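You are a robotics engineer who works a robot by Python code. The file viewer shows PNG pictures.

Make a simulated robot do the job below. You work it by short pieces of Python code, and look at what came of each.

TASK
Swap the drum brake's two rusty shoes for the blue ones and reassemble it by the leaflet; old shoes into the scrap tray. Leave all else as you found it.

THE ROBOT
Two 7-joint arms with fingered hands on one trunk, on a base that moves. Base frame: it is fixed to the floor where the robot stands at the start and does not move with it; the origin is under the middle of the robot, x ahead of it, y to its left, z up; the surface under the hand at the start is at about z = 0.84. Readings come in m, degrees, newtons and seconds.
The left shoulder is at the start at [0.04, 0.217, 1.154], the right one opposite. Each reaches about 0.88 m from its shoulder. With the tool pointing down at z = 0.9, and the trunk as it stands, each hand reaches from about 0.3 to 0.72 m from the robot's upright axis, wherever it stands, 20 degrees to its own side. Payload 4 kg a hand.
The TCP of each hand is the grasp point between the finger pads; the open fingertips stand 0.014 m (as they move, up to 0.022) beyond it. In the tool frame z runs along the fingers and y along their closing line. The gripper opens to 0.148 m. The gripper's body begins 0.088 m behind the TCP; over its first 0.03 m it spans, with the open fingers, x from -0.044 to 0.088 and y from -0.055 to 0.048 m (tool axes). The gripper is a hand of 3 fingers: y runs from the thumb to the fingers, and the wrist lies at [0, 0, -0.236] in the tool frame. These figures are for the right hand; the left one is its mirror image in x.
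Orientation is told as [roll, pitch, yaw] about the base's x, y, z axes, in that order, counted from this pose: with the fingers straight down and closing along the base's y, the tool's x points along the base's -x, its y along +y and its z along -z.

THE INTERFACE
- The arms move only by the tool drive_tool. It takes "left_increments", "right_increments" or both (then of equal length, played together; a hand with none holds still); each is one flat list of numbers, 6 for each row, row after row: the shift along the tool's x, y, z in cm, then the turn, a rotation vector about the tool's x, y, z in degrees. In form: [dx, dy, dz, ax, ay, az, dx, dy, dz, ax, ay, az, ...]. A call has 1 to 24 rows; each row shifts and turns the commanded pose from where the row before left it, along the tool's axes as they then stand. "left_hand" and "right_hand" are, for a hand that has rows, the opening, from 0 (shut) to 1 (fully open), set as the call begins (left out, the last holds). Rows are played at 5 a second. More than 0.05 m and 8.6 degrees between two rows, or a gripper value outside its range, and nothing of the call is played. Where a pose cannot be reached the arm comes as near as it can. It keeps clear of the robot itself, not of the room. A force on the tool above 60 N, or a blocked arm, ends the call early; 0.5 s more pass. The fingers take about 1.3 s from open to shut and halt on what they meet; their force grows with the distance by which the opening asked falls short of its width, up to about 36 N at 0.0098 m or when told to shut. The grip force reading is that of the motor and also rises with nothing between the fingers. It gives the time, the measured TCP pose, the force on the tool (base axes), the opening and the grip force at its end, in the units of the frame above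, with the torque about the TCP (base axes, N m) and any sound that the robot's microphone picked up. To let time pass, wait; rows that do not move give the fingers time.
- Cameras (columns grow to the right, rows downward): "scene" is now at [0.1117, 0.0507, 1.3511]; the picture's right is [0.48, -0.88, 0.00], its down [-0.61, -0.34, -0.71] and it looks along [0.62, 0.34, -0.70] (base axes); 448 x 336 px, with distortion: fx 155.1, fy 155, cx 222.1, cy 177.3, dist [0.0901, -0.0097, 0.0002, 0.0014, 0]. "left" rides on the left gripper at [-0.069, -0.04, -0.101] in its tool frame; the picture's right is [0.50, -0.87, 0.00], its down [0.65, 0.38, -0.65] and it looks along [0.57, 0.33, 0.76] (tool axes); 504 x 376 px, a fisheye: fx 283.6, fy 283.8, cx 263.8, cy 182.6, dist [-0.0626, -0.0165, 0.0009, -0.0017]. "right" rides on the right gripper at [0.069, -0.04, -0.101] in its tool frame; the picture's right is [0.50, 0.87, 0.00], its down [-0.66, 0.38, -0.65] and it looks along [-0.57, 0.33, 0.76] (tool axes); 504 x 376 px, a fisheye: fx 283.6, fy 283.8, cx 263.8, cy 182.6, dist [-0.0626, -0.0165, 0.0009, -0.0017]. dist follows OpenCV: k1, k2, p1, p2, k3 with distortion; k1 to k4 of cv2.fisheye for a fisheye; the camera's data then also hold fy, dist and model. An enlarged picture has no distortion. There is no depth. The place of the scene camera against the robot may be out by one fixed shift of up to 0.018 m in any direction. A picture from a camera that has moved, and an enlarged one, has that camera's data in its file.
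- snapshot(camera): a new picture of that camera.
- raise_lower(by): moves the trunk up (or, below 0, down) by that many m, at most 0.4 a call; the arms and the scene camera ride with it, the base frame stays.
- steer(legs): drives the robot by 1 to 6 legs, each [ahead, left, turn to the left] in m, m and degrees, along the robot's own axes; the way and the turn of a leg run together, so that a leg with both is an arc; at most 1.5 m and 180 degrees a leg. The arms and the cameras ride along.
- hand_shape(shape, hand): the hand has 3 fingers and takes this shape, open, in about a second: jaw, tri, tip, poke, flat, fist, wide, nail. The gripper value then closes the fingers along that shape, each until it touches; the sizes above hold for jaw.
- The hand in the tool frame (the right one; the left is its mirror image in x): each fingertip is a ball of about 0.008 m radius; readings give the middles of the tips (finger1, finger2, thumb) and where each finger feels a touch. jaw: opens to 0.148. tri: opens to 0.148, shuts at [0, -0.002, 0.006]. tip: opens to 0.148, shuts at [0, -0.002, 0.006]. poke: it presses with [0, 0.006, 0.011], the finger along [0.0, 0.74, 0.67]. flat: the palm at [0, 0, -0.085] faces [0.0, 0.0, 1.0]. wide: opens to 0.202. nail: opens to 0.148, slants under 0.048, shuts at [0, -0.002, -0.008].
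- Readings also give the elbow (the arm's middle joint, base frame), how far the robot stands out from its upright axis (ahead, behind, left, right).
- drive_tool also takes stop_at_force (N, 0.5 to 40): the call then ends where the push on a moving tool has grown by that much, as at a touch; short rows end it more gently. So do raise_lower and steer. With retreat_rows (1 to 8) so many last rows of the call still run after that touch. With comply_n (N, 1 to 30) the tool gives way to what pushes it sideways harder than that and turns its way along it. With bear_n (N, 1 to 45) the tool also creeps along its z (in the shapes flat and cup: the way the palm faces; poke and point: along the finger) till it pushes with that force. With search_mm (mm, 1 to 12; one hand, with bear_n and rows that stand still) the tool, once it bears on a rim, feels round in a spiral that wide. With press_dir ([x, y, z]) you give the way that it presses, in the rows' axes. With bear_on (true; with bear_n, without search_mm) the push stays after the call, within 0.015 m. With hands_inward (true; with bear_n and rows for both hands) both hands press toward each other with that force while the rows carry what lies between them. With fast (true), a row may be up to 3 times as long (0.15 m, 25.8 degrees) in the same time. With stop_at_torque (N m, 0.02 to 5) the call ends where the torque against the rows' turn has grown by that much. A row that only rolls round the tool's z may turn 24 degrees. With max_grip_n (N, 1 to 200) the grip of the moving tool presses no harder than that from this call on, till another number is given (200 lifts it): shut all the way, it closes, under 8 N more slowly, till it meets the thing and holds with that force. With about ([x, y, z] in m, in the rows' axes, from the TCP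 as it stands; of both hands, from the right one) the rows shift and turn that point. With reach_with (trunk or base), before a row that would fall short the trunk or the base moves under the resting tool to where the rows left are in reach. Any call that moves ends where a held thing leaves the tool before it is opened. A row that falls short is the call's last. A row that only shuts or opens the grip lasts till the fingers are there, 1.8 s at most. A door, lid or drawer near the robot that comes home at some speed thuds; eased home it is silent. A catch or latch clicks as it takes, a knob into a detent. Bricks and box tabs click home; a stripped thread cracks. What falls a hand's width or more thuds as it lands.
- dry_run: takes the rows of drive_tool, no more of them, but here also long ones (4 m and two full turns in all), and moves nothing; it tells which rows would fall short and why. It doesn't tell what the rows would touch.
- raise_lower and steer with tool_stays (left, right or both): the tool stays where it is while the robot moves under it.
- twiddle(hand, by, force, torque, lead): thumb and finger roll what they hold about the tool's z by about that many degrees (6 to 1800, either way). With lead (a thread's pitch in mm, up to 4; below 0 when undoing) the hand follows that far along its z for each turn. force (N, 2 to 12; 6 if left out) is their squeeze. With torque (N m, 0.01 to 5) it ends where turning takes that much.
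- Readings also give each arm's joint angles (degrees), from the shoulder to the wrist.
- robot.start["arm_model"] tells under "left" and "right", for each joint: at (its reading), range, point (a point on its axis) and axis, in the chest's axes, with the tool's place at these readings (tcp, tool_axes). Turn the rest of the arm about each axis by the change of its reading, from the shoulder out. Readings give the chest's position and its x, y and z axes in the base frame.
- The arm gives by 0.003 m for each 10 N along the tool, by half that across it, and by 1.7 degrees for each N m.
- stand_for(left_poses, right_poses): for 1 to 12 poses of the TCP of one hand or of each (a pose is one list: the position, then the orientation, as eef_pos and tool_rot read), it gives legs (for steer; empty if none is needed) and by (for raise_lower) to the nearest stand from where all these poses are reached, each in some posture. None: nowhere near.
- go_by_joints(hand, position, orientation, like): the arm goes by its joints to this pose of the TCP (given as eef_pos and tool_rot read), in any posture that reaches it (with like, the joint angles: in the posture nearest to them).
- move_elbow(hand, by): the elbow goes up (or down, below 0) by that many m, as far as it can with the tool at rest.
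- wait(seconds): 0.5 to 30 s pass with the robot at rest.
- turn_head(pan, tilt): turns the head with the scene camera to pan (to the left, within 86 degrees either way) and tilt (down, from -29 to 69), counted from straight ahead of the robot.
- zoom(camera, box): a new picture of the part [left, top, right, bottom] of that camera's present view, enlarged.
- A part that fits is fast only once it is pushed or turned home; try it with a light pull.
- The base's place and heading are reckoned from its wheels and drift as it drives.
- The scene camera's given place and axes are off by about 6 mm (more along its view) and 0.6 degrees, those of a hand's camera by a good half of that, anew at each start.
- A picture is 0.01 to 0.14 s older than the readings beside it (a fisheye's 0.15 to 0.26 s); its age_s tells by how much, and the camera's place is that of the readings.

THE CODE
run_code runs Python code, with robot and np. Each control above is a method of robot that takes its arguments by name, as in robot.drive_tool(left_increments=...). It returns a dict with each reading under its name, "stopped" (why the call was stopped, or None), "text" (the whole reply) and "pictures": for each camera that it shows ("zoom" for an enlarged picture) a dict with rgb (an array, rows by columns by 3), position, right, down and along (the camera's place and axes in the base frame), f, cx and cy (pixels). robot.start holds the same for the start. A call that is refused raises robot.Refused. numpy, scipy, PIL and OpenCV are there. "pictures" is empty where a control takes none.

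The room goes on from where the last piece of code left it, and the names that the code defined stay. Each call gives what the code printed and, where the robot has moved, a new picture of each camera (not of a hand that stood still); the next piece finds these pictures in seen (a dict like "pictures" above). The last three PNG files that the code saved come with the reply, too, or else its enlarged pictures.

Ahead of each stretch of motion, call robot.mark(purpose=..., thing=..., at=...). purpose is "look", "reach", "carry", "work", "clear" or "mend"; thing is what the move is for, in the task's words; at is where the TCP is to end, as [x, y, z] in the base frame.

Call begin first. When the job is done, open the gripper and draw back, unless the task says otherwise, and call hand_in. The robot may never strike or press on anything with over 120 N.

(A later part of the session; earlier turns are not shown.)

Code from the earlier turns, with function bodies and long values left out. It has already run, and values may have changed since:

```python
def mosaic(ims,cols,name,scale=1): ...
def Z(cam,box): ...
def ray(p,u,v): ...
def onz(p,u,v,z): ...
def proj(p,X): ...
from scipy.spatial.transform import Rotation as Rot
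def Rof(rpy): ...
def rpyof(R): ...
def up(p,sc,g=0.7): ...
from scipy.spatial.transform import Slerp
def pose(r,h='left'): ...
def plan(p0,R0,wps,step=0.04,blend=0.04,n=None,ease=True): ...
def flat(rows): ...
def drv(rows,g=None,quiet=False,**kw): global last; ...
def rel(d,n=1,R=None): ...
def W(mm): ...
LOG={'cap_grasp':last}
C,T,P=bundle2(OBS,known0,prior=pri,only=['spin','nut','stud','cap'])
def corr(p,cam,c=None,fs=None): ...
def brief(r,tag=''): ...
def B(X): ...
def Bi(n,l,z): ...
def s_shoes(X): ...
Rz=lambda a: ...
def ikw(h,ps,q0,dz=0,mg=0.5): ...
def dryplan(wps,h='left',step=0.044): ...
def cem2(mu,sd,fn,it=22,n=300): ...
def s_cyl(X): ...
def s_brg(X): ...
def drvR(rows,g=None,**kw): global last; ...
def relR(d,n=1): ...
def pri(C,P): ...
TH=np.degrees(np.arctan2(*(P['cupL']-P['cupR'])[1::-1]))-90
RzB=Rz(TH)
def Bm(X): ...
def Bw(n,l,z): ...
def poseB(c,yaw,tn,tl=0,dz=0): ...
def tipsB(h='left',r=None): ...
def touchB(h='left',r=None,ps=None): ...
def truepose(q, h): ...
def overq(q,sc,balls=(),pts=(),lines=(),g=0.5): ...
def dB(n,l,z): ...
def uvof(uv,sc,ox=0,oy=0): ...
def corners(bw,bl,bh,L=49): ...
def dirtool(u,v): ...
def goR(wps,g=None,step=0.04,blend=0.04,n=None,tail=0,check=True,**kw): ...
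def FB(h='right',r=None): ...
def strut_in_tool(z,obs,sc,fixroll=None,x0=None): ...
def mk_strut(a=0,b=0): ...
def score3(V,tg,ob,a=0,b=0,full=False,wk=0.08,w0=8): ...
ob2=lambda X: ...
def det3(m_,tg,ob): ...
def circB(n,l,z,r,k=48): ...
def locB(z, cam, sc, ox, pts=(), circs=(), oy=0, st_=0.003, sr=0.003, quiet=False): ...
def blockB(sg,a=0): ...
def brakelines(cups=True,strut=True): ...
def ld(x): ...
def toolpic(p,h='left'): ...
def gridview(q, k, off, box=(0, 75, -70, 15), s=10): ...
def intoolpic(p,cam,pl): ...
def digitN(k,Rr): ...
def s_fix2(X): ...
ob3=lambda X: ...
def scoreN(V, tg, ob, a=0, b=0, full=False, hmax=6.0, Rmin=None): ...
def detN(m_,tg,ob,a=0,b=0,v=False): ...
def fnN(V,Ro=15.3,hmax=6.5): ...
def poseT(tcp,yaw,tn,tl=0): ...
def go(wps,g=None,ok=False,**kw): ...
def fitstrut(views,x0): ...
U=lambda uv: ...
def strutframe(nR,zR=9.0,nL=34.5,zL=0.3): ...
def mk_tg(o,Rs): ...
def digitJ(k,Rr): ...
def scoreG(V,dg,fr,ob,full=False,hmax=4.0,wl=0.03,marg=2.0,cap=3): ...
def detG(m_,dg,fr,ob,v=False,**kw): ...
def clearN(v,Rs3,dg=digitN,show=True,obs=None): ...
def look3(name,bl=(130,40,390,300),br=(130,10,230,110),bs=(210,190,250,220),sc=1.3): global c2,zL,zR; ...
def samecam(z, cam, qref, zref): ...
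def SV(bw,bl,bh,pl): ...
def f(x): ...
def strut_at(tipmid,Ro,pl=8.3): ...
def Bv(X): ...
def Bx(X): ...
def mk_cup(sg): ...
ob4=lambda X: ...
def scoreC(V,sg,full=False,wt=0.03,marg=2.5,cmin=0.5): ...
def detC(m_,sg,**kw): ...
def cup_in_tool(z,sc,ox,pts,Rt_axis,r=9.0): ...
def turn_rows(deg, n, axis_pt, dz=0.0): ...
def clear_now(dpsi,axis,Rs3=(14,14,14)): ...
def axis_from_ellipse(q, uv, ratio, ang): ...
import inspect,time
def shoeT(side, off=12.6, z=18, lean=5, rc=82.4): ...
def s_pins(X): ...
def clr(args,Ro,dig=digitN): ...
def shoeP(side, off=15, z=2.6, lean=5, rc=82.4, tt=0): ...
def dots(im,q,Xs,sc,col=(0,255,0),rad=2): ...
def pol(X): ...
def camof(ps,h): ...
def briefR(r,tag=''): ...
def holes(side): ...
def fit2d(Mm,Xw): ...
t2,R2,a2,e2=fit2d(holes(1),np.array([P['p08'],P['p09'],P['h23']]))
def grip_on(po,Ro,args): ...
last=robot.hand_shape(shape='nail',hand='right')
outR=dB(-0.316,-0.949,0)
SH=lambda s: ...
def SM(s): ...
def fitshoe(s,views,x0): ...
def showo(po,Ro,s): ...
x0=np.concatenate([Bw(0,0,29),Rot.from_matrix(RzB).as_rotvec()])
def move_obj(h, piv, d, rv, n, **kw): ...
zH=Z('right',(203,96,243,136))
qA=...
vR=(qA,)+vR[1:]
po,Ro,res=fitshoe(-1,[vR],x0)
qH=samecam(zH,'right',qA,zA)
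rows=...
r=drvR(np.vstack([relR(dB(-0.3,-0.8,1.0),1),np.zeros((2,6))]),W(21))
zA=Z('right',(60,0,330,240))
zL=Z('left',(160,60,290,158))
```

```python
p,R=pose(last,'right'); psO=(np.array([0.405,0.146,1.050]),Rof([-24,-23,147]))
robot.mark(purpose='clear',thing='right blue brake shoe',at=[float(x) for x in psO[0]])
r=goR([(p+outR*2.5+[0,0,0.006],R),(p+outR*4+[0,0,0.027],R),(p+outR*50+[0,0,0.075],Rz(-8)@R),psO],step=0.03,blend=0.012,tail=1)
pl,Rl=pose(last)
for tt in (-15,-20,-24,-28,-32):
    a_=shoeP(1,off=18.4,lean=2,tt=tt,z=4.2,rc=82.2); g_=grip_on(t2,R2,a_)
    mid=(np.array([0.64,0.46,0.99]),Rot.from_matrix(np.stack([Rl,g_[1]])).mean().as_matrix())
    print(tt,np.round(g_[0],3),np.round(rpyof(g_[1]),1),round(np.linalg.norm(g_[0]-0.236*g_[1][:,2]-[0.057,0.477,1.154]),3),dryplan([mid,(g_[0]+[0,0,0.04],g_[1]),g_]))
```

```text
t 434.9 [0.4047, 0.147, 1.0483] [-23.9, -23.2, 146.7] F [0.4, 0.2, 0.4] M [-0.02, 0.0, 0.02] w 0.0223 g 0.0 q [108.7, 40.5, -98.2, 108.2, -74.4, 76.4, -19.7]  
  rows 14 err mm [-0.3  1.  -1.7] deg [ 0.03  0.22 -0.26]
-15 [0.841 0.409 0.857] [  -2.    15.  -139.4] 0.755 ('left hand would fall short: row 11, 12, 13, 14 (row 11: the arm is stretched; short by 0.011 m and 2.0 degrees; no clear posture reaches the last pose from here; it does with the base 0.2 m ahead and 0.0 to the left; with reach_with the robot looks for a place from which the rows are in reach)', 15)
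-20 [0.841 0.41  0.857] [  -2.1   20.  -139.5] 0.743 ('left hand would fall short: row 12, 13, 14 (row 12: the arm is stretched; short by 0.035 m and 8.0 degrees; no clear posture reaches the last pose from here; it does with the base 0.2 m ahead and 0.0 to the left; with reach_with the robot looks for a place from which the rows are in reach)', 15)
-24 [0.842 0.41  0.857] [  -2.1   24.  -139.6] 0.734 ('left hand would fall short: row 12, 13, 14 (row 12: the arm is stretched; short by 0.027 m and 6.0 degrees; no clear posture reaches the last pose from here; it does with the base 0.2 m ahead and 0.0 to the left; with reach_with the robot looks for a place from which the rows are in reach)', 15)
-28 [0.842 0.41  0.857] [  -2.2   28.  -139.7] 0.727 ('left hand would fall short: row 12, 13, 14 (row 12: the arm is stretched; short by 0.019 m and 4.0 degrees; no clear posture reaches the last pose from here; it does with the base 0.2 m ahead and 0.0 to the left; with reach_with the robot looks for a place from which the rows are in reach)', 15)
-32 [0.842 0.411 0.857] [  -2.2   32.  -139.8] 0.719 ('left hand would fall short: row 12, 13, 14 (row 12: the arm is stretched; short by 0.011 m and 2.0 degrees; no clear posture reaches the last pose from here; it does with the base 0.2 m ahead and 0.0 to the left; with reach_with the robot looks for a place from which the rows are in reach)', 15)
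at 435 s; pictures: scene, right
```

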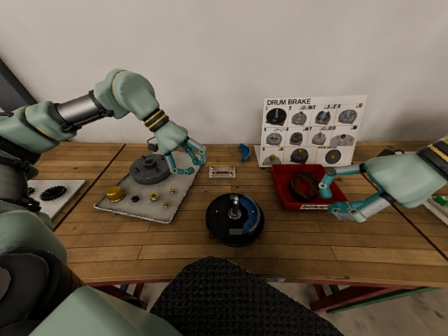

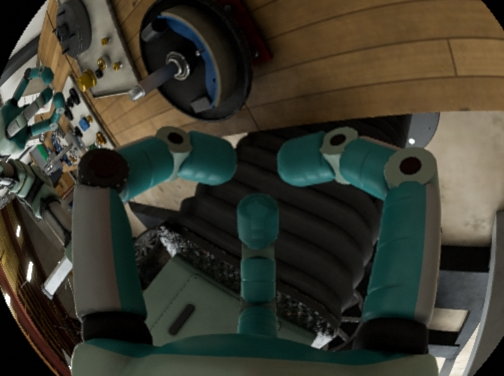

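```python
for tt in (-12,-16,-20,-24):
    a_=shoeP(1,off=-18.4,lean=2,tt=tt,z=4.6,rc=82.2); g_=grip_on(t2,R2,a_)
    mid=(np.array([0.62,0.46,0.99]),Rot.from_matrix(np.stack([Rl,g_[1]])).mean().as_matrix())
    print(tt,np.round(g_[0],3),np.round(rpyof(g_[1]),1),round(np.linalg.norm(g_[0]-0.236*g_[1][:,2]-[0.057,0.477,1.154]),3),dryplan([mid,(g_[0]+[0,0,0.04],g_[1]),(g_[0]+[0.004,0,-0.004],g_[1])]))
    print('   brake',ikw('left',poseT(*a_),[95,45,-92,130,-110,100,-20]),clr(a_,20.5))
```

```text
-12 [0.793 0.388 0.857] [  -2.    12.  -176.2] 0.698 ('left hand would fall short: row 9, 10, 11, 12 (row 9: the arm is stretched; short by 0.003 m and 0.0 degrees; no clear posture reaches the last pose from here; it does with the base 0.1 m ahead and 0.0 to the left; with reach_with the robot looks for a place from which the rows are in reach)', 12)
   brake (array([  94.,   52.,  -99.,  121., -110.,  101.,  -44.]), 0.0) [[13.6, 6.0, 41.1, [45.6, 82.2, 9.0]], [20.5, 6.1, 27.0, [12.7, 93.3, 16.3]], [5.3, 1.4, 6.8, [19.5, 58.5, 13.7]]]
-16 [0.793 0.388 0.857] [  -2.1   16.  -176.3] 0.683 ('left hand would fall short: row 10, 11, 12 (row 10: the arm is stretched; short by 0.028 m and 5.0 degrees; no clear posture reaches the last pose from here; it does with the base 0.1 m ahead and 0.0 to the left; it does with the tool turned by [2.0, -30.0, -1.0] degrees about the base axes; with reach_with the robot looks for a place from which the rows are in reach)', 12)
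   brake (array([  94.,   51.,  -99.,  118., -107.,  103.,  -47.]), 0.0) [[11.9, 5.9, 40.9, [45.3, 82.3, 7.6]], [21.3, 6.1, 27.0, [13.0, 93.2, 17.4]], [6.1, 1.1, 7.0, [19.6, 58.5, 13.6]]]
-20 [0.794 0.388 0.857] [  -2.1   20.  -176.3] 0.669 ('left hand would fall short: row 10, 11, 12 (row 10: the arm is stretched; short by 0.013 m and 2.0 degrees; no clear posture reaches the last pose from here; it does with the base 0.1 m ahead and 0.0 to the left; it does with the tool turned by [2.0, -30.0, -1.0] degrees about the base axes; with reach_with the robot looks for a place from which the rows are in reach)', 12)
   brake (array([  93.,   51.,  -99.,  114., -104.,  105.,  -51.]), 0.0) [[10.0, 5.8, 40.4, [44.9, 82.4, 6.3]], [22.1, 6.0, 27.0, [13.3, 93.1, 18.4]], [7.1, 0.8, 7.2, [19.6, 58.5, 13.4]]]
-24 [0.795 0.388 0.857] [  -2.1   24.  -176.4] 0.656 ('left hand would fall short: row 11, 12 (row 11: the arm is stretched; short by 0.022 m and 0.0 degrees; no clear posture reaches the last pose from here; it does with the base 0.1 m ahead and 0.0 to the left; it does with the tool turned by [2.0, -30.0, -1.0] degrees about the base axes; with reach_with the robot looks for a place from which the rows are in reach)', 12)
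   brake (array([  92.,   50., -100.,  111., -102.,  107.,  -55.]), 0.0) [[7.9, 5.7, 39.8, [44.5, 82.5, 4.9]], [22.8, 6.0, 27.1, [13.8, 93.0, 19.3]], [8.2, 0.6, 7.3, [19.6, 58.5, 13.1]]]
at 435 s; pictures: scene
```

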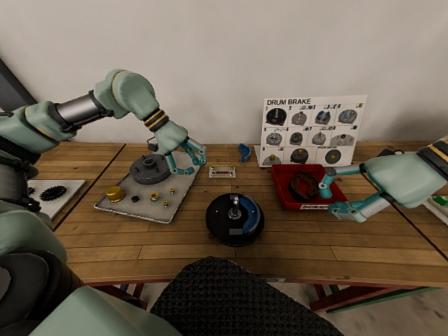

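```python
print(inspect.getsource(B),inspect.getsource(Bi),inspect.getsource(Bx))
REF0={'L':Z('left',(120,10,300,145)),'R':Z('right',(130,0,270,120)),'S':Z('scene',(200,180,270,250)),'last':last}
aB=shoeP(1,off=18.4,lean=2,tt=-11,z=4.2,rc=82.2); gb2=grip_on(t2,R2,aB)
robot.mark(purpose='reach',thing='far blue brake shoe',at=[float(x) for x in gb2[0]])
r=robot.steer(legs=[[0,0,-44]],tool_stays='left'); last=r; print(r['text'][:1500])
```

```text
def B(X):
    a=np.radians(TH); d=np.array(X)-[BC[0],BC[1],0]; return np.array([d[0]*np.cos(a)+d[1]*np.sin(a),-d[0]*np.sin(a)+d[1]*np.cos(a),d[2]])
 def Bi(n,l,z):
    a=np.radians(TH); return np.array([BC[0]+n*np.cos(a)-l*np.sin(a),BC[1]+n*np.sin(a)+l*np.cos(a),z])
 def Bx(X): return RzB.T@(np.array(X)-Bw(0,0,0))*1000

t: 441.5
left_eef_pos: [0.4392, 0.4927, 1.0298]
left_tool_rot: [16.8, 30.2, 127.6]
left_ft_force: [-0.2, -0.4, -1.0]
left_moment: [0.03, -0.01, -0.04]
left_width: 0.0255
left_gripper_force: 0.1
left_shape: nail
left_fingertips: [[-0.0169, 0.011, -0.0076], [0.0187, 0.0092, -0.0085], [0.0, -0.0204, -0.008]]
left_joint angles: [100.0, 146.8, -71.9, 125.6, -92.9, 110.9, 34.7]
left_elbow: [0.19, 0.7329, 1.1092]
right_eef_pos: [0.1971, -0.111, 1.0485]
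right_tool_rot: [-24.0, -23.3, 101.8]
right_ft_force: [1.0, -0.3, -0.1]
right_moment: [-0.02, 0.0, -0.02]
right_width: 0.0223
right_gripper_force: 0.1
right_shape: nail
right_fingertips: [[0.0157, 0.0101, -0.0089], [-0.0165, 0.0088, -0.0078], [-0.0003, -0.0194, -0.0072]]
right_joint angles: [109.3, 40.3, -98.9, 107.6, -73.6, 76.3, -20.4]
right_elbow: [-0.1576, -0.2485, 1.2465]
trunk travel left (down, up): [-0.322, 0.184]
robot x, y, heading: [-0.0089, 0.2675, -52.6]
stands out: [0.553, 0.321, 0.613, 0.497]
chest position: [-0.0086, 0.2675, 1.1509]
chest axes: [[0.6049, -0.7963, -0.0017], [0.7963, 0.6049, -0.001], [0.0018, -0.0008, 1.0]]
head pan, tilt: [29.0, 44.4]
at 442 s; pictures: scene, right, left, 804_zoom.png, 805_zoom.png, 806_zoom.png
```

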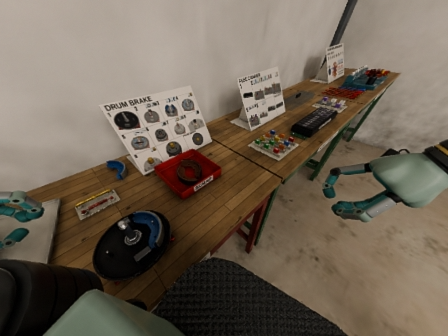

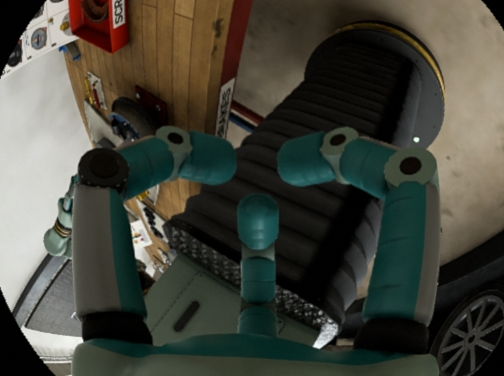

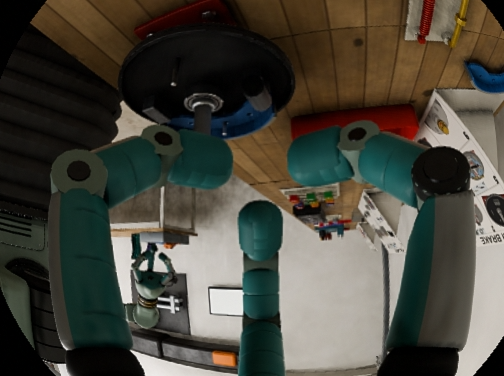

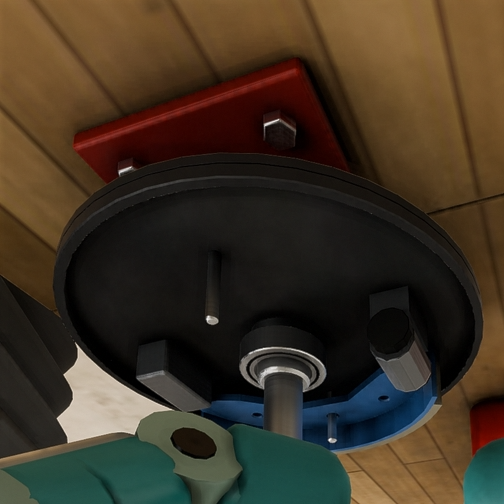

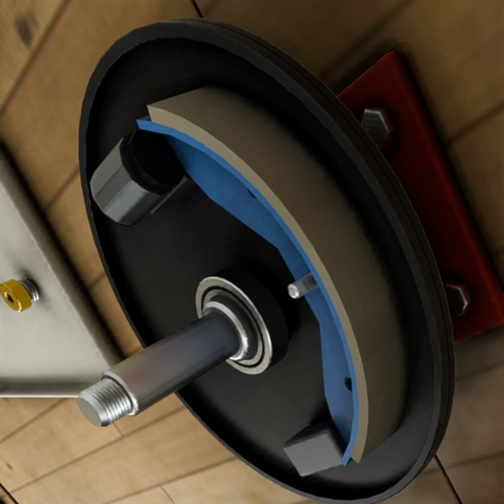

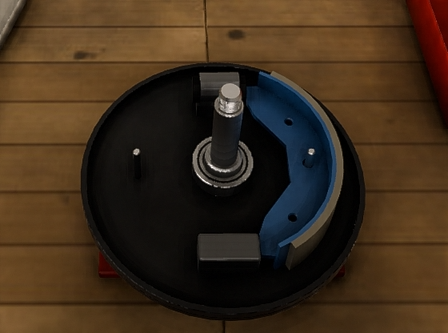

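```python
zL=Z('left',(120,10,300,145)); zB2=Z('left',(440,40,504,110)); cS=Z('scene',(95,150,140,190))
mosaic([up(REF0['L'],1.9,0.5),up(zL,1.9,0.5),up(zB2,1.6,0.6),up(cS,1.9,0.6)],2,'drift_a.png')
pl,Rl=pose(last); mid=(np.array([0.66,0.45,1.0]),Rot.from_matrix(np.stack([Rl,gb2[1]])).mean().as_matrix())
print(dryplan([mid,(gb2[0]+[0,0,0.05],gb2[1]),(gb2[0]+[0.008,0,-0.004],gb2[1])])); time.sleep(0.4)
```

```text
('every row is in reach', 15)
at 442 s; pictures: scene, drift_a.png
```

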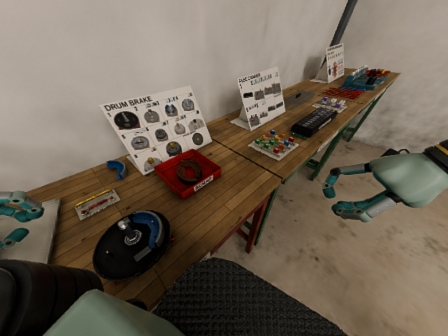

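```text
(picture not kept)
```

```python
qB=corr(zB2,'left'); qS=corr(cS,'scene')
for k,u,v in [('h23',(342,1440),(1431,1307)),('p09',(458,1432),(1421,1239)),('p08',(695,1351),(1315,1200))]:
    print(k,Bm(P[k]),Bm(onz(qB,*uvof(u,1.6,0,958),0.8545)),Bm(onz(qS,*uvof(v,1.9,958,958),0.8545)))
print('leaflet foot',Bm(onz(qS,*uvof((1765,1357),1.9,958,958),0.842)),'base plate corner',Bm(onz(qS,*uvof((1506,1065),1.9,958,958),0.842)))
cS2=Z('scene',(88,92,168,182)); zL3=Z('left',(400,80,504,260))
mosaic([up(cS2,2,0.7),up(zL3,1.8,0.7)],2,'leaf_a.png'); time.sleep(0.4); print(Bm(gb2[0]),Bm(gb2[0]-0.236*gb2[1][:,2])); print([k for k in P])
```

```text
h23 [376.1 -84.5 -45.6] [372.5 -93.7 -46.2] [368.3 -97.1 -46.2]
p09 [409.6 -93.  -45.6] [ 405.4 -102.   -46.2] [ 400.7 -106.7  -46.2]
p08 [449.6 -76.8 -45.7] [445.3 -86.7 -46.2] [441.5 -91.2 -46.2]
leaflet foot [ 296.1 -158.3  -58.7] base plate corner [ 488.2 -162.1  -58.7]
[ 438.3 -111.4  -44.2] [ 398.7 -134.5  187.4]
['left0', 'left1', 'left2', 'right0', 'right1', 'right2', 'cap', 'edge', 'h13', 'h23', 'nut140', 'nut20', 'nut200', 'nut260', 'nut320', 'nut80', 'p00', 'p01', 'p02', 'p03', 'p04', 'p05', 'p06', 'p07', 'p08', 'p09', 'p10', 'spin', 'stud0', 'stud1', 'stud2', 'stud3', 'cupL', 'cupR', 'rimLfarI', 'rimLfarO', 'rimLnear', 'rimRfarI', 'rimRfarO', 'sprL', 'sprR', 'webL1', 'webL2', 'webR1', 'webR2']
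at 442 s; pictures: leaf_a.png
```

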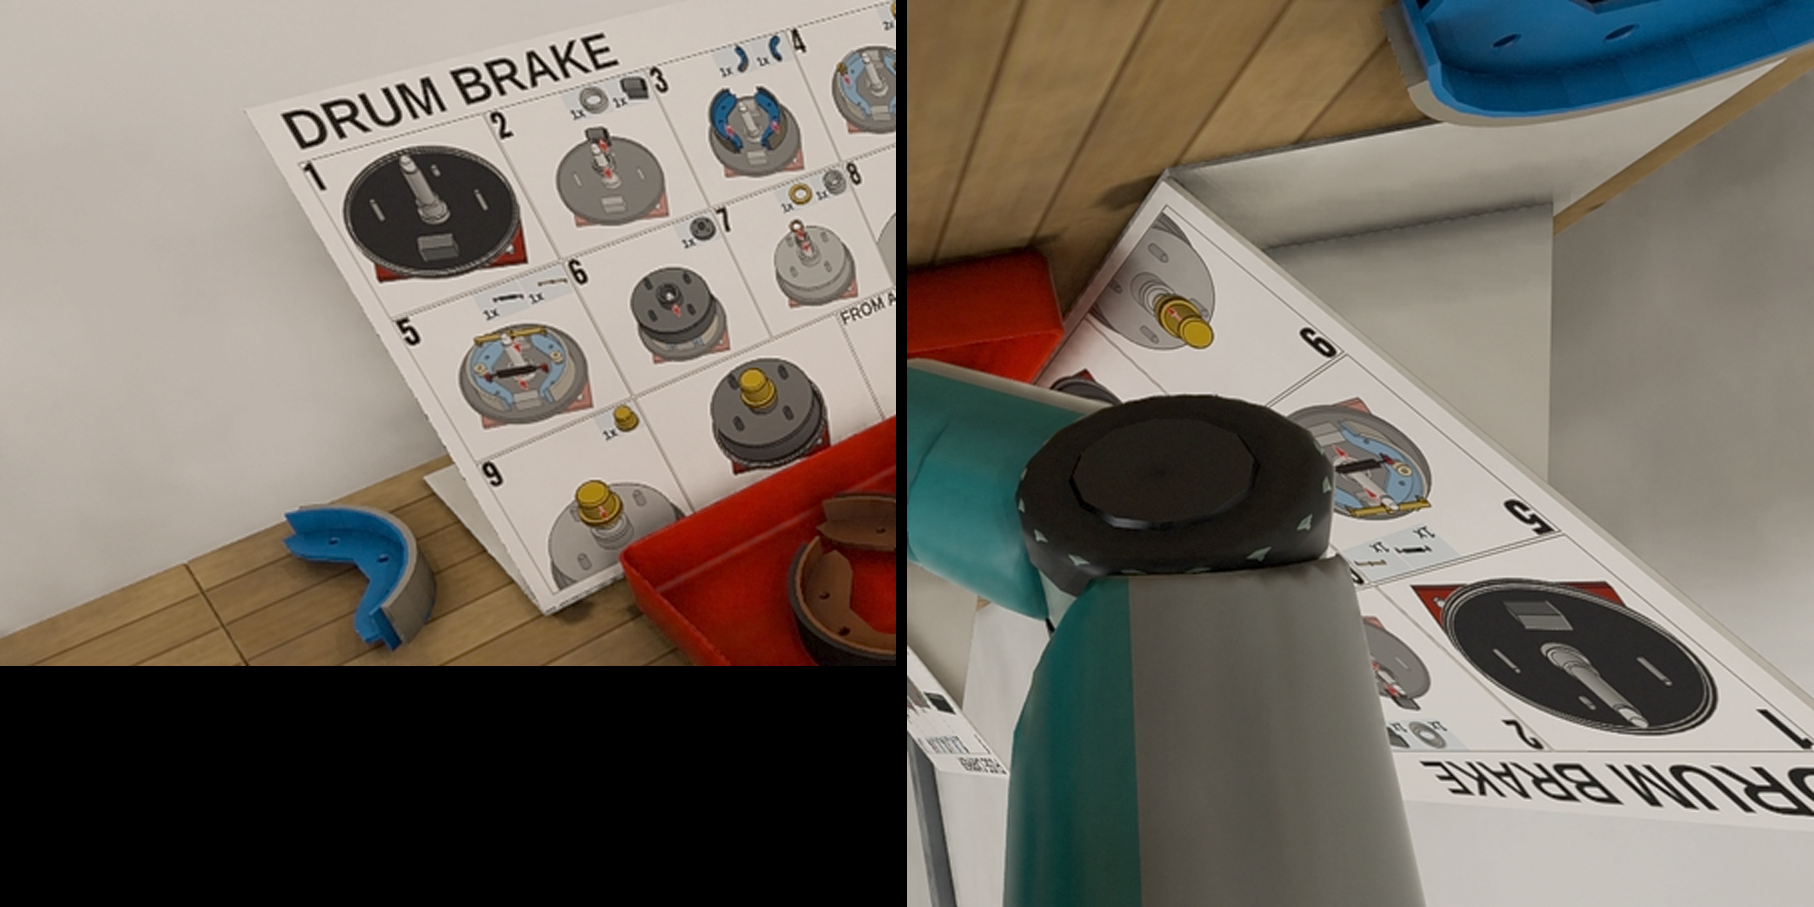

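```python
qS2=corr(cS2,'scene'); qL3=corr(zL3,'left')
def onl(q,uv,l):
    o,d=ray(q,*uv); ob=Bx(o); db=RzB.T@d; return np.round(ob+db*(l-ob[1])/db[1],1)
print('foot scene',Bm(onz(qS2,*uvof((545,613),2),0.843)),'foot left',Bm(onz(qL3,*uvof((1168,171),1.8,907),0.843)))
print('plate edge left cam',Bm(onz(qL3,*uvof((1440,122),1.8,907),0.843)),Bm(onz(qL3,*uvof((1790,58),1.8,907),0.843)))
for l_ in (-150,-155,-160): print(l_,'top',onl(qS2,uvof((245,108),2),l_),'edge',onl(qL3,uvof((1814,715),1.8,907),l_),onl(qL3,uvof((1550,488),1.8,907),l_))
print('support',Bm(onz(qL3,*uvof((1552,203),1.8,907),0.843)),Bm(onz(qL3,*uvof((1262,250),1.8,907),0.843)))
print('wall',Bm(onz(qS2,*uvof((188,565),2),0.84)),Bm(onz(qS2,*uvof((445,457),2),0.84)))
q0S=corr(cS,'scene')
```

```text
foot scene [ 296.9 -158.5  -57.7] foot left [ 302.4 -151.4  -57.7]
plate edge left cam [ 392.2 -153.8  -57.7] [ 491.9 -155.9  -57.7]
-150 top [ 372.4 -150.   227.2] edge [ 423.1 -150.   164.8] [ 382.4 -150.    88.1]
-155 top [ 404.1 -155.   217.3] edge [ 427.1 -155.   164.8] [ 385.9 -155.    87.1]
-160 top [ 435.7 -160.   207.5] edge [ 431.2 -160.   164.9] [ 389.4 -160.    86.1]
support [ 479.6 -238.1  -57.7] [ 371.2 -236.5  -57.7]
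wall [505.1 -18.  -60.7] [ 504.4 -183.   -60.7]
at 442 s; pictures: none, as the robot has not moved
```

```python
H2=np.array([Bw(445.3,-86.7,-46.2),Bw(405.4,-102,-46.2),Bw(372.5,-93.7,-46.2)])
t2n,R2n,a2n,e2n=fit2d(holes(1),H2); print(Bm(t2n),a2n-TH,e2n)
def s_leaf(X):
    n,l,z=X[...,0],X[...,1],X[...,2]; c,s=np.cos(np.radians(29.3)),np.sin(np.radians(29.3))
    d=np.abs((n-302)*c-(z+58)*s)-3; u=(n-302)*s+(z+58)*c
    return np.sqrt(np.maximum(d,0)**2+np.maximum(l+153,0)**2+np.maximum(u-305,0)**2)
def body_pts():
    a=np.linspace(0,2*np.pi,24,endpoint=False); L=[]
    for h,r_ in [(88,48),(100,51),(115,51),(130,47),(145,40),(165,36),(185,38),(205,44),(236,50),(270,45)]: L+= [[r_*np.cos(t),r_*np.sin(t),-h] for t in a]
    for d_ in [(0,0,0),(18,0,0),(-10,-15,0),(10,15,0),(10,-18,0),(0,0,-25),(0,0,12)]: L.append(np.array([-69,-40,-101])+np.array(d_)*[-1,1,1])
    return np.array(L,float)
BP=body_pts()
def clear2(ps,Ro):
    p_=Bx(ps[0]); Rm=RzB.T@ps[1]; X=[];rad=[]
    for k in range(3):
        pts,r_=digitN(k,np.array(float(Ro))); X.append(p_+pts@Rm.T); rad.append(r_)
    X=np.vstack(X); rad=np.concatenate(rad); Y=p_+BP@Rm.T
    return np.round([(s_leaf(X)-rad).min(),s_leaf(Y).min(),min((508-X[:,0]-rad).min(),(508-Y[:,0]).min()),(X[:,2]+60.7-rad).min()],1)
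S_=np.array([-0.0089,0.2675,1.154])+Rz(-52.6)@np.array([0.04,0.217,0])
for off,lean,tt in [(18.4,2,-11),(18.4,-10,0),(18.4,-13,0),(18.4,-13,-5),(18.4,-16,-5),(18.4,-16,0),(-18.4,0,-20),(-18.4,-5,-20),(-18.4,-8,-20),(-18.4,-5,-26),(-18.4,-8,-12),(-30.7,0,-20),(-30.7,0,-26),(-30.7,-4,-20),(-30.7,-4,-26),(-43,0,-20),(-43,0,-12)]:
    a_=shoeP(1,off=off,lean=lean,tt=tt,z=4.2-18.4*np.sin(np.radians(min(lean,0))),rc=82.2); g_=grip_on(t2n,R2n,a_)
    print(off,lean,tt,'grip',clear2(g_,19.5),'hover axis',clear2((g_[0]-0.024*g_[1][:,2],g_[1]),19.5),'reach',round(np.linalg.norm(g_[0]-0.236*g_[1][:,2]-S_),3))
```

```text
[405.2 -44.3 -48.9] -178.9869612250558 [[ 0.1  0.1  0. ]
 [ 0.9 -0.   0. ]
 [-1.  -0.1  0. ]]
18.4 2 -11 grip [28.5  0.  13.4 11.5] hover axis [13.5  0.  17.4 35.1] reach 0.626
18.4 -10 0 grip [27.2 14.8  8.9 14.9] hover axis [16.3  9.8 10.3 38.6] reach 0.631
18.4 -13 0 grip [26.4 17.8  9.6 14.7] hover axis [16.6 14.3 11.4 38.1] reach 0.625
18.4 -13 -5 grip [23.2 12.  13.1 14.7] hover axis [11.7  8.2 16.8 37.9] reach 0.609
18.4 -16 -5 grip [22.7 13.8 13.9 14.1] hover axis [12.5 12.7 18.  37. ] reach 0.603
18.4 -16 0 grip [26.1 20.4 10.3 14.1] hover axis [16.4 19.2 12.5 37.2] reach 0.619
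-18.4 0 -20 grip [ 9.4  0.  90.9  8.2] hover axis [-0.3  3.8 98.7 30.8] reach 0.53
-18.4 -5 -20 grip [12.   0.  90.1 11. ] hover axis [ 6.2  8.9 97.3 33.4] reach 0.53
-18.4 -8 -20 grip [13.3  3.4 89.6 12.6] hover axis [10.7 14.  96.5 34.9] reach 0.53
-18.4 -5 -26 grip [11.7  2.4 95.4  8.1] hover axis [  6.   17.1 104.8  29.6] reach 0.51
-18.4 -8 -12 grip [13.2  0.  83.2 14.9] hover axis [14.9  4.5 87.  38.2] reach 0.559
-30.7 0 -20 grip [  1.7   8.2 113.8   8.2] hover axis [ -4.1  20.9 120.9  30.8] reach 0.514
-30.7 0 -26 grip [  3.4  16.  116.7   5.1] hover axis [ -3.8  31.1 125.8  26.7] reach 0.495
-30.7 -4 -20 grip [  5.9  12.1 112.   10.4] hover axis [  1.   25.1 118.3  32.9] reach 0.518
-30.7 -4 -26 grip [  5.3  19.7 114.8   7.5] hover axis [ -1.5  34.8 123.1  29.1] reach 0.498
-43 0 -20 grip [ -0.6  26.5 116.3   8.2] hover axis [ -3.7  39.9 122.4  30.8] reach 0.503
-43 0 -12 grip [ -1.5  14.9 112.9  11.5] hover axis [ -8.6  25.2 116.6  35. ] reach 0.529
at 442 s; pictures: none, as the robot has not moved
```

```python
aB=shoeP(1,off=18.4,lean=-13,tt=-2,z=8.4,rc=82.2); gb2=grip_on(t2n,R2n,aB); print(Bm(gb2[0]),rpyof(gb2[1]),clr(aB,19.5),clear2(gb2,19.5))
pre=(gb2[0]+dB(-10,16,27),gb2[1]); print(clear2(pre,20.5))
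pl,Rl=pose(last); Rmid=Rot.from_matrix(np.stack([Rl,gb2[1]])).mean([0.3,0.7]).as_matrix()
wps=[(np.array([0.62,0.49,1.0]),Rmid),(gb2[0]+dB(-60,55,50),gb2[1]),pre]
robot.mark(purpose='reach',thing='far blue brake shoe',at=[float(x) for x in gb2[0]])
r=go(wps,W(23),step=0.036,blend=0.03,tail=2); print(r['left_joint angles'],r['left_elbow'])
time.sleep(0.3); zA=Z('left',(130,0,430,230)); cS=Z('scene',(78,110,158,190)); mosaic([up(zA,2,0.6),up(cS,2,0.7)],2,'blue2_a.png'); time.sleep(0.5)
```

```text
[ 433.5 -123.6  -40.5] [  13.0052    1.9829 -139.47  ] [[22.6, 5.3, 26.3, [-12.9, 92.4, 18.4]], [23.6, 5.2, 40.2, [-44.9, 81.6, 19.6]], [-2.8, 0.2, 6.4, [-20.0, 59.9, 12.4]]] [25.  15.5 11.  14.7]
[11.2 19.4 20.4 41.5]
  rows 21 err mm [-1.2 -2.1  0.1] deg [ 0.04  0.27 -0.12]
 t 446.6 [0.8237, 0.405, 0.8873] [12.8, 1.8, -139.6] F [0.21, -0.2, 0.23] M [0.0, -0.01, -0.01] w 0.0246 g 0.0 q7 129.8  
[94.2, 83.5, -103.2, 55.6, -104.4, 83.2, 129.8] [0.5178, 0.5303, 1.1504]
at 447 s; pictures: scene, left
```

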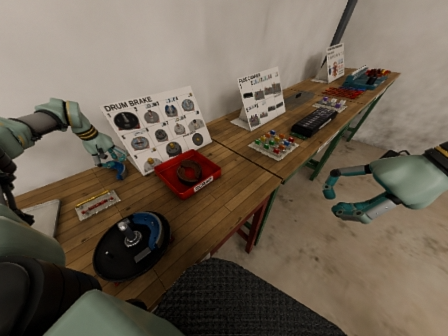

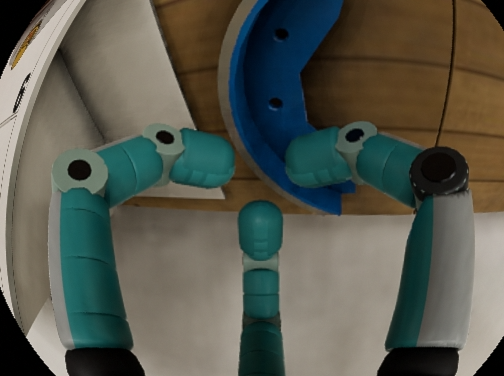

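View /workdir/runs/start0/blue2_a.png

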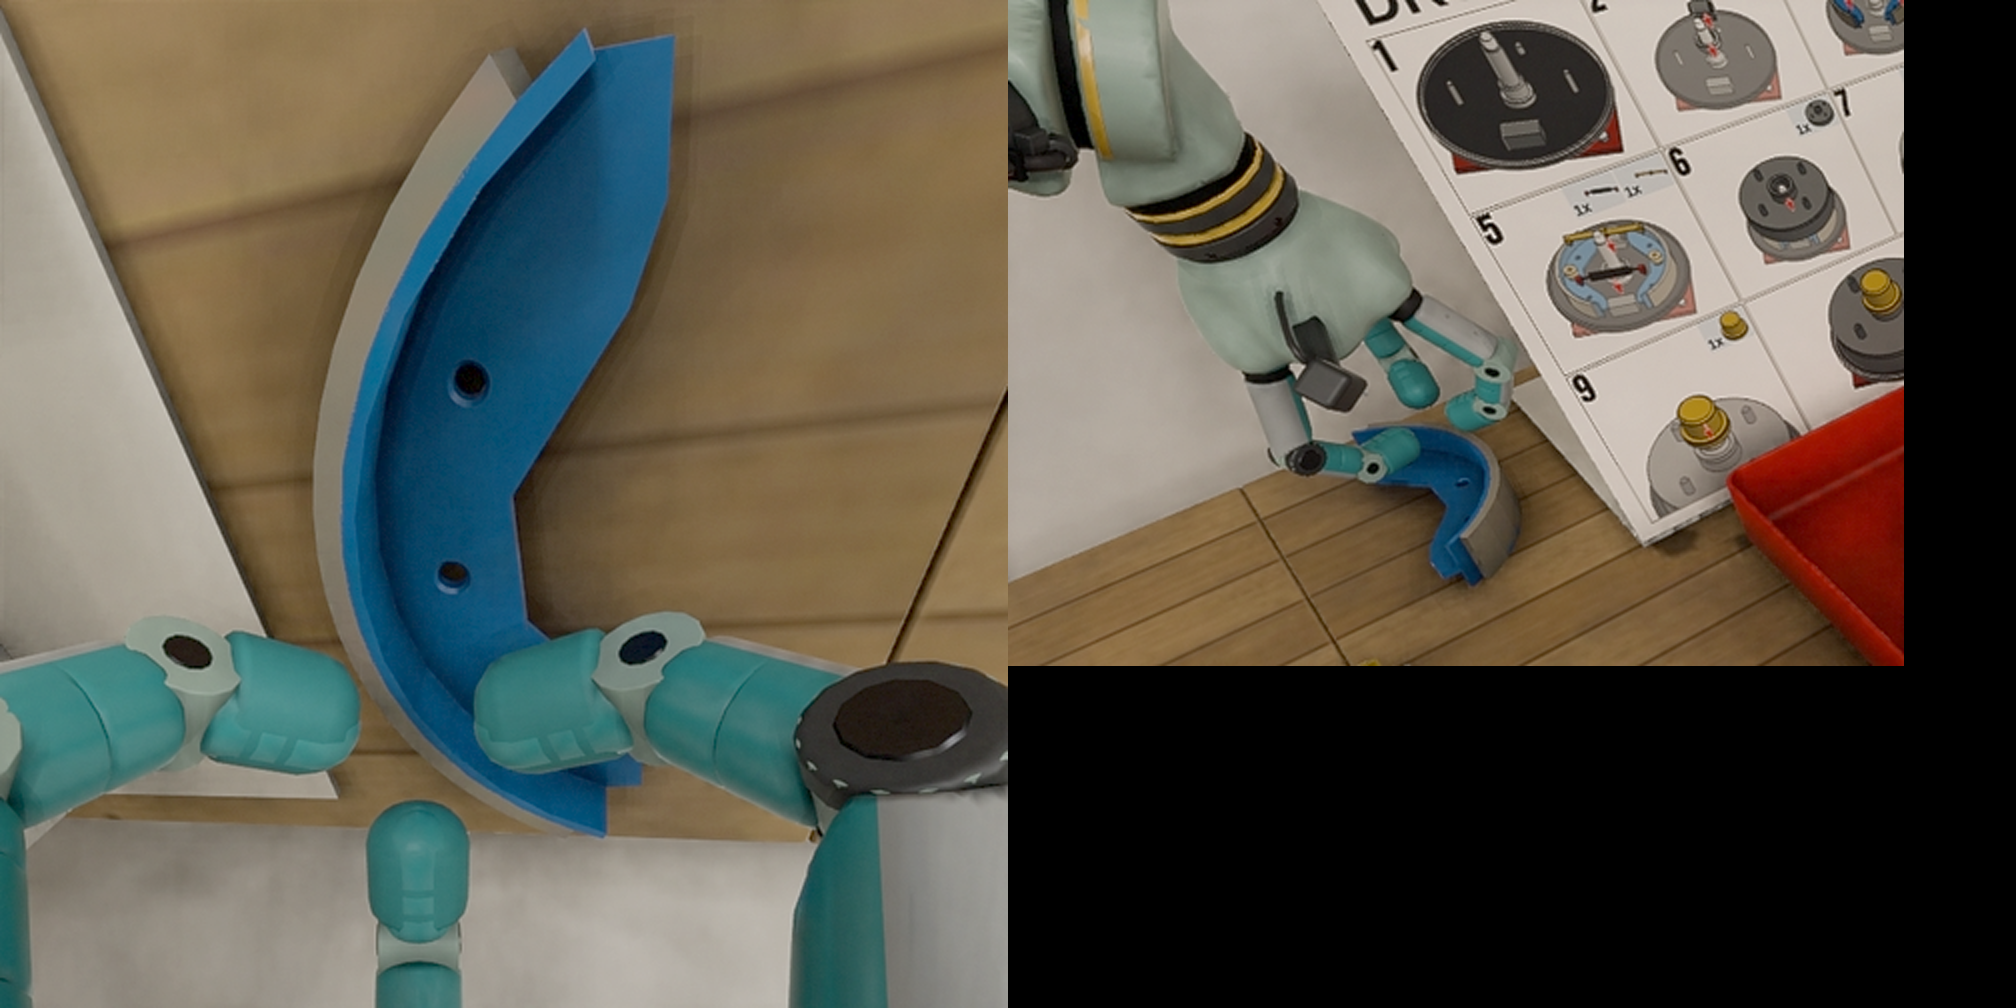

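```python
q=corr(zA,'left')
vL=(q,2,0,1,dict(strut=(468,383),pin=(452,578),v1=(513,497),v1b=(525,621),v2=(632,305),web=(675,35),rim=(595,52),rimo=(585,27),lin=(490,54),lini=(517,101),rimb=(606,830),webb=(641,783)))
po,Ro,res=fitshoe(1,[vL],np.concatenate([t2n,Rot.from_matrix(R2n).as_rotvec()])); print(res,'origin',Bm(po),'was',Bm(t2n),'pin',Bm(po+Ro@np.array([0,.058,.0027])),np.degrees(Rot.from_matrix(R2n.T@Ro).as_rotvec()))
print('plate',Bm(onz(q,*uvof((0,25),2),0.843)),Bm(onz(q,*uvof((337,797),2),0.843)),'bench back',Bm(onz(q,*uvof((700,838),2),0.84)))
dz=np.degrees(Rot.from_matrix(R2n.T@Ro).as_rotvec())[2]; R2f=Rz(dz)@R2n; pinw=po+Ro@np.array([0,.058,.0027]); t2f=pinw-R2f@np.array([0,.058,.0027])
gb2=grip_on(t2f,R2f,aB); p,R=pose(last); print(Bm(gb2[0]),Bm(p))
def clrshoe(ps,Ro_):
    p_=R2f.T@(ps[0]-t2f)*1000; Rm=R2f.T@ps[1]; return [round(float((s_shoes(p_+digitN(k,np.array(Ro_))[0]@Rm.T)-digitN(k,np.array(Ro_))[1]).min()),1) for k in range(3)]
w1=(gb2[0]+dB(-1,3,17),gb2[1])
for s in np.linspace(0,1,5): ps=(p+(w1[0]-p)*s,gb2[1]); print(clear2(ps,20.5),clrshoe(ps,20.5))
for s in np.linspace(0,1,5): ps=(w1[0]+(gb2[0]-w1[0])*s,gb2[1]); print(clear2(ps,20.5),clrshoe(ps,20.5))
```

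```text
[1.8 1.6 0.7 3.5 1.1 1.8 3.7 0.5 0.5 2.  0.5 0.8] origin [406.6 -46.8 -50.2] was [405.2 -44.3 -48.9] pin [ 407.5 -104.7  -46. ] [ 1.5137  0.1955 -0.1333]
plate [ 322.6 -157.1  -57.7] [ 494.6 -160.7  -57.7] bench back [516.8 -45.6 -60.7]
[ 434.7 -126.   -40.3] [ 421.6 -109.1  -13.4]
[ 9.  17.5 22.3 41.6] [17.2, 18.6, 25.9]
[11.6 15.1 19.3 39.1] [14.7, 15.9, 21.3]
[13.4 13.8 16.3 36.7] [12.3, 13.4, 16.6]
[15.4 11.6 13.2 34.2] [10.2, 11.1, 11.8]
[17.2 10.1 10.2 31.7] [9.8, 10.7, 7.0]
[17.2 10.1 10.2 31.7] [9.8, 10.7, 7.0]
[19.1 11.2  9.9 27.5] [7.6, 8.2, 5.1]
[21.  12.6  9.7 23.2] [7.1, 7.4, 3.6]
[23.  13.5  9.4 19. ] [5.9, 6.2, 2.6]
[25.1 13.9  9.2 14.7] [6.0, 5.9, 0.0]
at 447 s; pictures: none, as the robot has not moved
```

```python
rows=np.vstack([plan(p,R,[w1,(gb2[0]+[0,0,0.002],gb2[1])],n=8,blend=0.008,ease=False),rel([0,0,-0.006],4,gb2[1])])
d=robot.dry_run(left_increments=flat(rows))['text'].split('\n')[0]; assert 'every row' in d,d
r=drv(rows,quiet=True,stop_at_force=1.8); brief(r); print(r['stopped'],Bm(r['left_eef_pos']),tipsB(),r.get('left_touch'))
time.sleep(0.3); zA=Z('left',(160,0,430,260)); cS=Z('scene',(78,110,158,190)); mosaic([up(zA,1.8,0.6),up(cS,2,0.7)],2,'blue2_b.png'); time.sleep(0.6)
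```

```text
t 449.7 [0.8408, 0.3942, 0.8597] [12.9, 2.5, -139.6] F [0.8, 0.3, 1.2] M [0.01, 0.02, 0.02] w 0.0245 g 0.3 q7 127.0 STOP stopped in row 12 (left hand): the force on the tool changed by as muc 
stopped in row 12 (left hand): the force on the tool changed by as much as was asked; the commanded pose now lies on the row's line, as far along as the tool got [ 433.7 -125.3  -41. ] [[ 419.6 -138.4  -31.5]
 [ 453.2 -125.9  -29.9]
 [ 425.8 -105.5  -38.2]] [None, None, [-0.0035, -0.0217, -0.0015]]
at 450 s; pictures: scene, left, blue2_b.png
```

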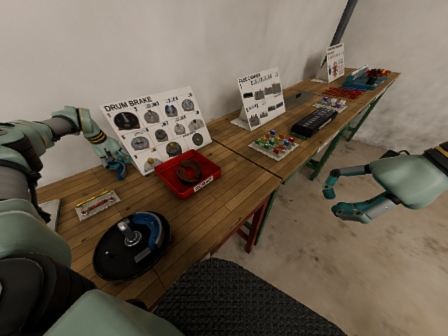

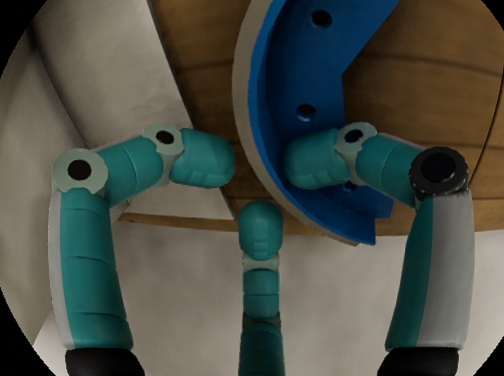

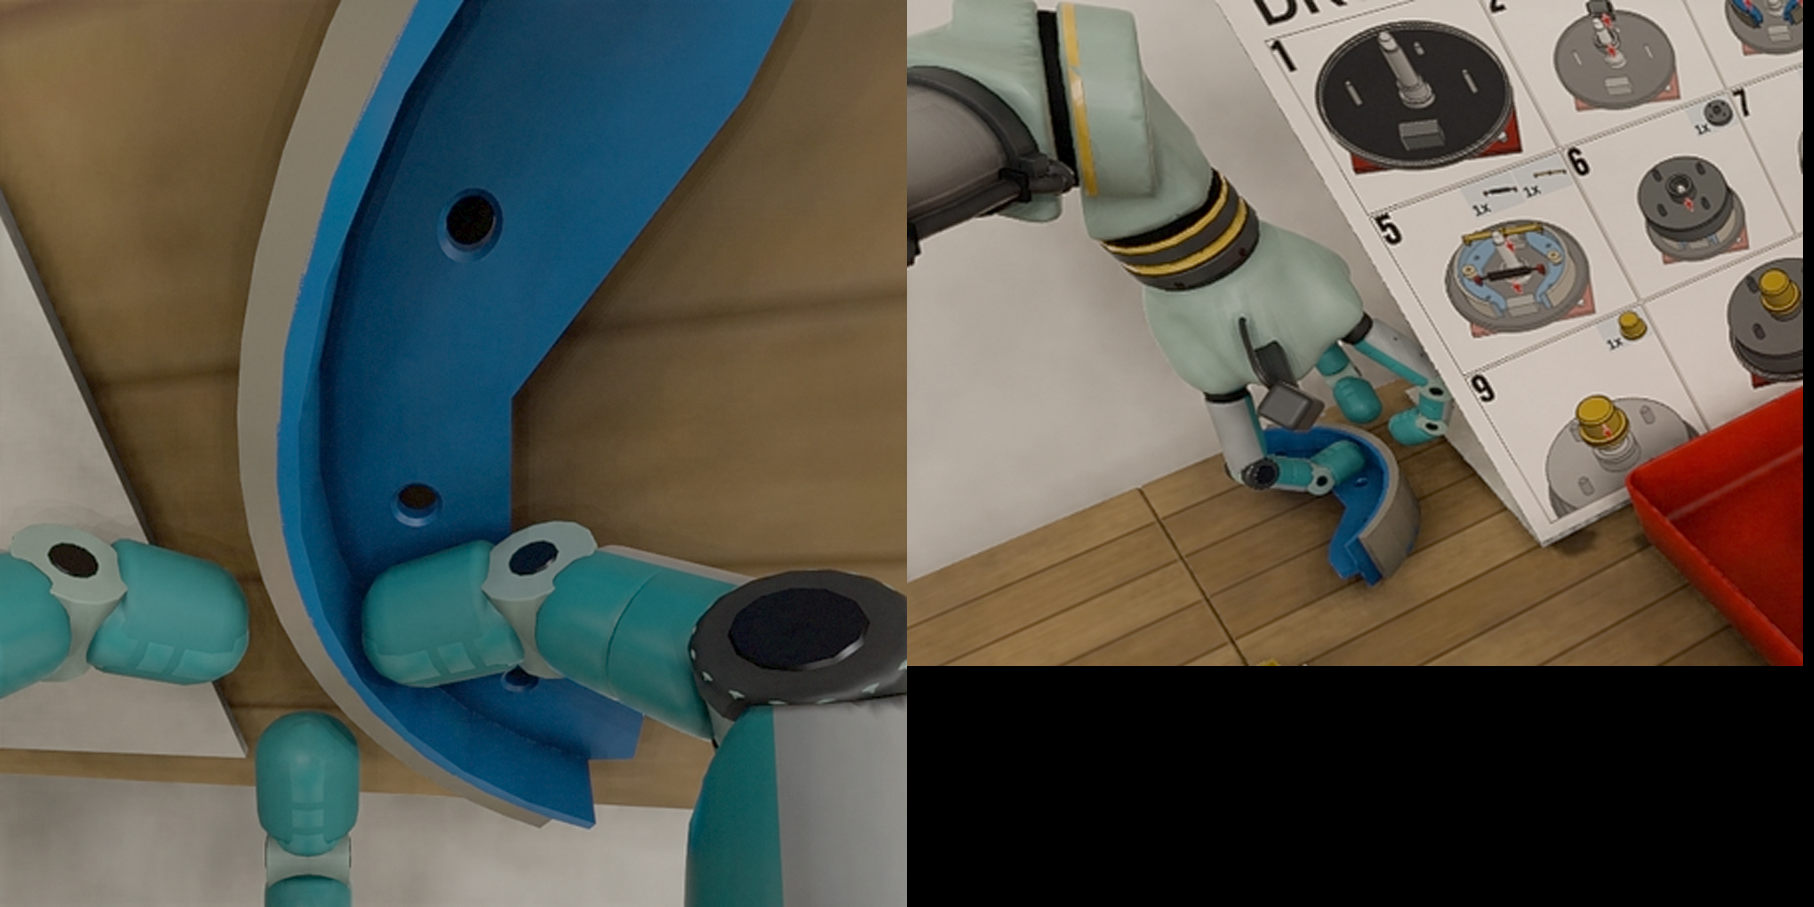

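```python
p,R=pose(last); tb=np.array([0,-0.015,-0.0086]); piv=p+R@tb
aF=shoeP(1,off=18.4,lean=2,tt=-12,z=4.2,rc=82.2); RF=grip_on(t2f,R2f,aF)[1]
sl_=Slerp([0,1],Rot.from_matrix(np.stack([R,RF]))) if 'Slerp' in globals() else None
D=dB(-14,76,0.4); path=[]
for s in np.linspace(0,1,13):
    u=s**1.0; Rs_=sl_(np.clip((s-0.08)/0.84,0,1)).as_matrix(); ps=(piv+D*u-Rs_@tb,Rs_); path.append(ps)
    if int(round(s*12))%2==0: print(round(s,2),clear2(ps,10.),np.round(Bx(ps[0]+Rs_@np.array([0,0.0045,-0.0086]))[2],1),round(np.linalg.norm(ps[0]-0.236*Rs_[:,2]-S_),3))
def rows_of(path): return np.array([np.concatenate([a[1].T@(b[0]-a[0])*100,np.degrees(Rot.from_matrix(a[1].T@b[1]).as_rotvec())]) for a,b in zip(path[:-1],path[1:])])
rowsD=rows_of(path); print(robot.dry_run(left_increments=flat(rowsD))['text'].split('\n')[0],Bx(piv))
```

```text
0.0 [26.6 13.5 16.4 16.4] -31.7 0.618
0.17 [29.  18.8 19.  16.4] -32.1 0.612
0.33 [33.  22.8 21.8 16.2] -33.0 0.607
0.5 [38.4 27.8 24.6 16.1] -34.0 0.602
0.67 [45.  33.5 27.4 15.2] -34.9 0.597
0.83 [52.4 38.7 30.1 13.9] -35.8 0.592
1.0 [61.7 47.2 32.7 13.2] -36.3 0.587
every row is in reach [ 427.9613 -109.772   -36.0179]
at 450 s; pictures: scene
```

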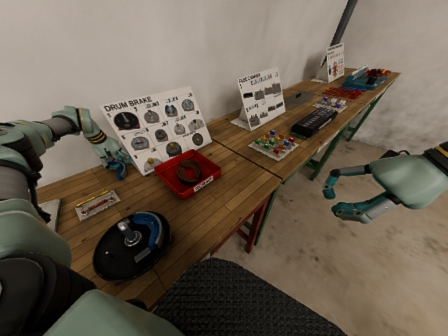

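```python
r=drv(np.zeros((2,6)),W(9.5),quiet=True,max_grip_n=3); brief(r); print(r['left_fingertips'],r.get('left_touch'))
assert 0.007<r['left_width']<0.016
p,R=pose(last); piv=p+R@tb; sl_=Slerp([0,1],Rot.from_matrix(np.stack([R,RF]))); D=dB(-12,57,0); path=[]
for s in np.linspace(0,1,10):
    Rs_=sl_(np.clip((s-0.05)/0.85,0,1)).as_matrix(); path.append((piv+D*s-Rs_@tb,Rs_))
print([clear2(ps,12.)[1] for ps in path])
robot.mark(purpose='carry',thing='far blue brake shoe',at=[float(x) for x in path[-1][0]])
r=drv(np.vstack([rows_of(path),np.zeros((1,6))]),quiet=True,stop_at_force=7); brief(r); print(Bm(r['left_eef_pos']),tipsB(),r.get('left_touch'))
time.sleep(0.3); zA=Z('left',(160,0,430,260)); cS=Z('scene',(78,130,138,190)); mosaic([up(zA,1.8,0.6),up(cS,2,0.7)],2,'blue2_c.png'); time.sleep(0.6)
```

```text
t 451.1 [0.8404, 0.3943, 0.8597] [13.0, 2.5, -139.6] F [-0.3, 0.39, 0.24] M [-0.01, 0.03, -0.03] w 0.0139 g 3.2 q7 127.3  
[[-0.0117, 0.0058, -0.0096], [0.0106, 0.0068, -0.0088], [0.0002, -0.0151, -0.0083]] [[-0.01, -0.0006, -0.0112], [0.0099, -0.0006, -0.0116], [-0.0026, -0.0097, -0.0028]]
[np.float64(13.7), np.float64(15.9), np.float64(16.3), np.float64(17.2), np.float64(18.3), np.float64(19.8), np.float64(21.5), np.float64(22.7), np.float64(24.2), np.float64(29.4)]
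 t 454.0 [0.8103, 0.4431, 0.8557] [-1.9, 11.7, -139.8] F [0.7, -1.0, 1.2] M [-0.04, -0.01, 0.01] w 0.0116 g 3.2 q7 136.1  
[422.6 -68.7 -45. ] [[414.  -79.3 -37.4]
 [432.2 -72.2 -35.1]
 [416.1 -56.5 -36.3]] [[-0.0074, -0.0003, -0.0046], [0.0099, -0.0006, -0.0084], [0.0008, -0.0077, -0.0079]]
at 454 s; pictures: scene, left, blue2_c.png
```

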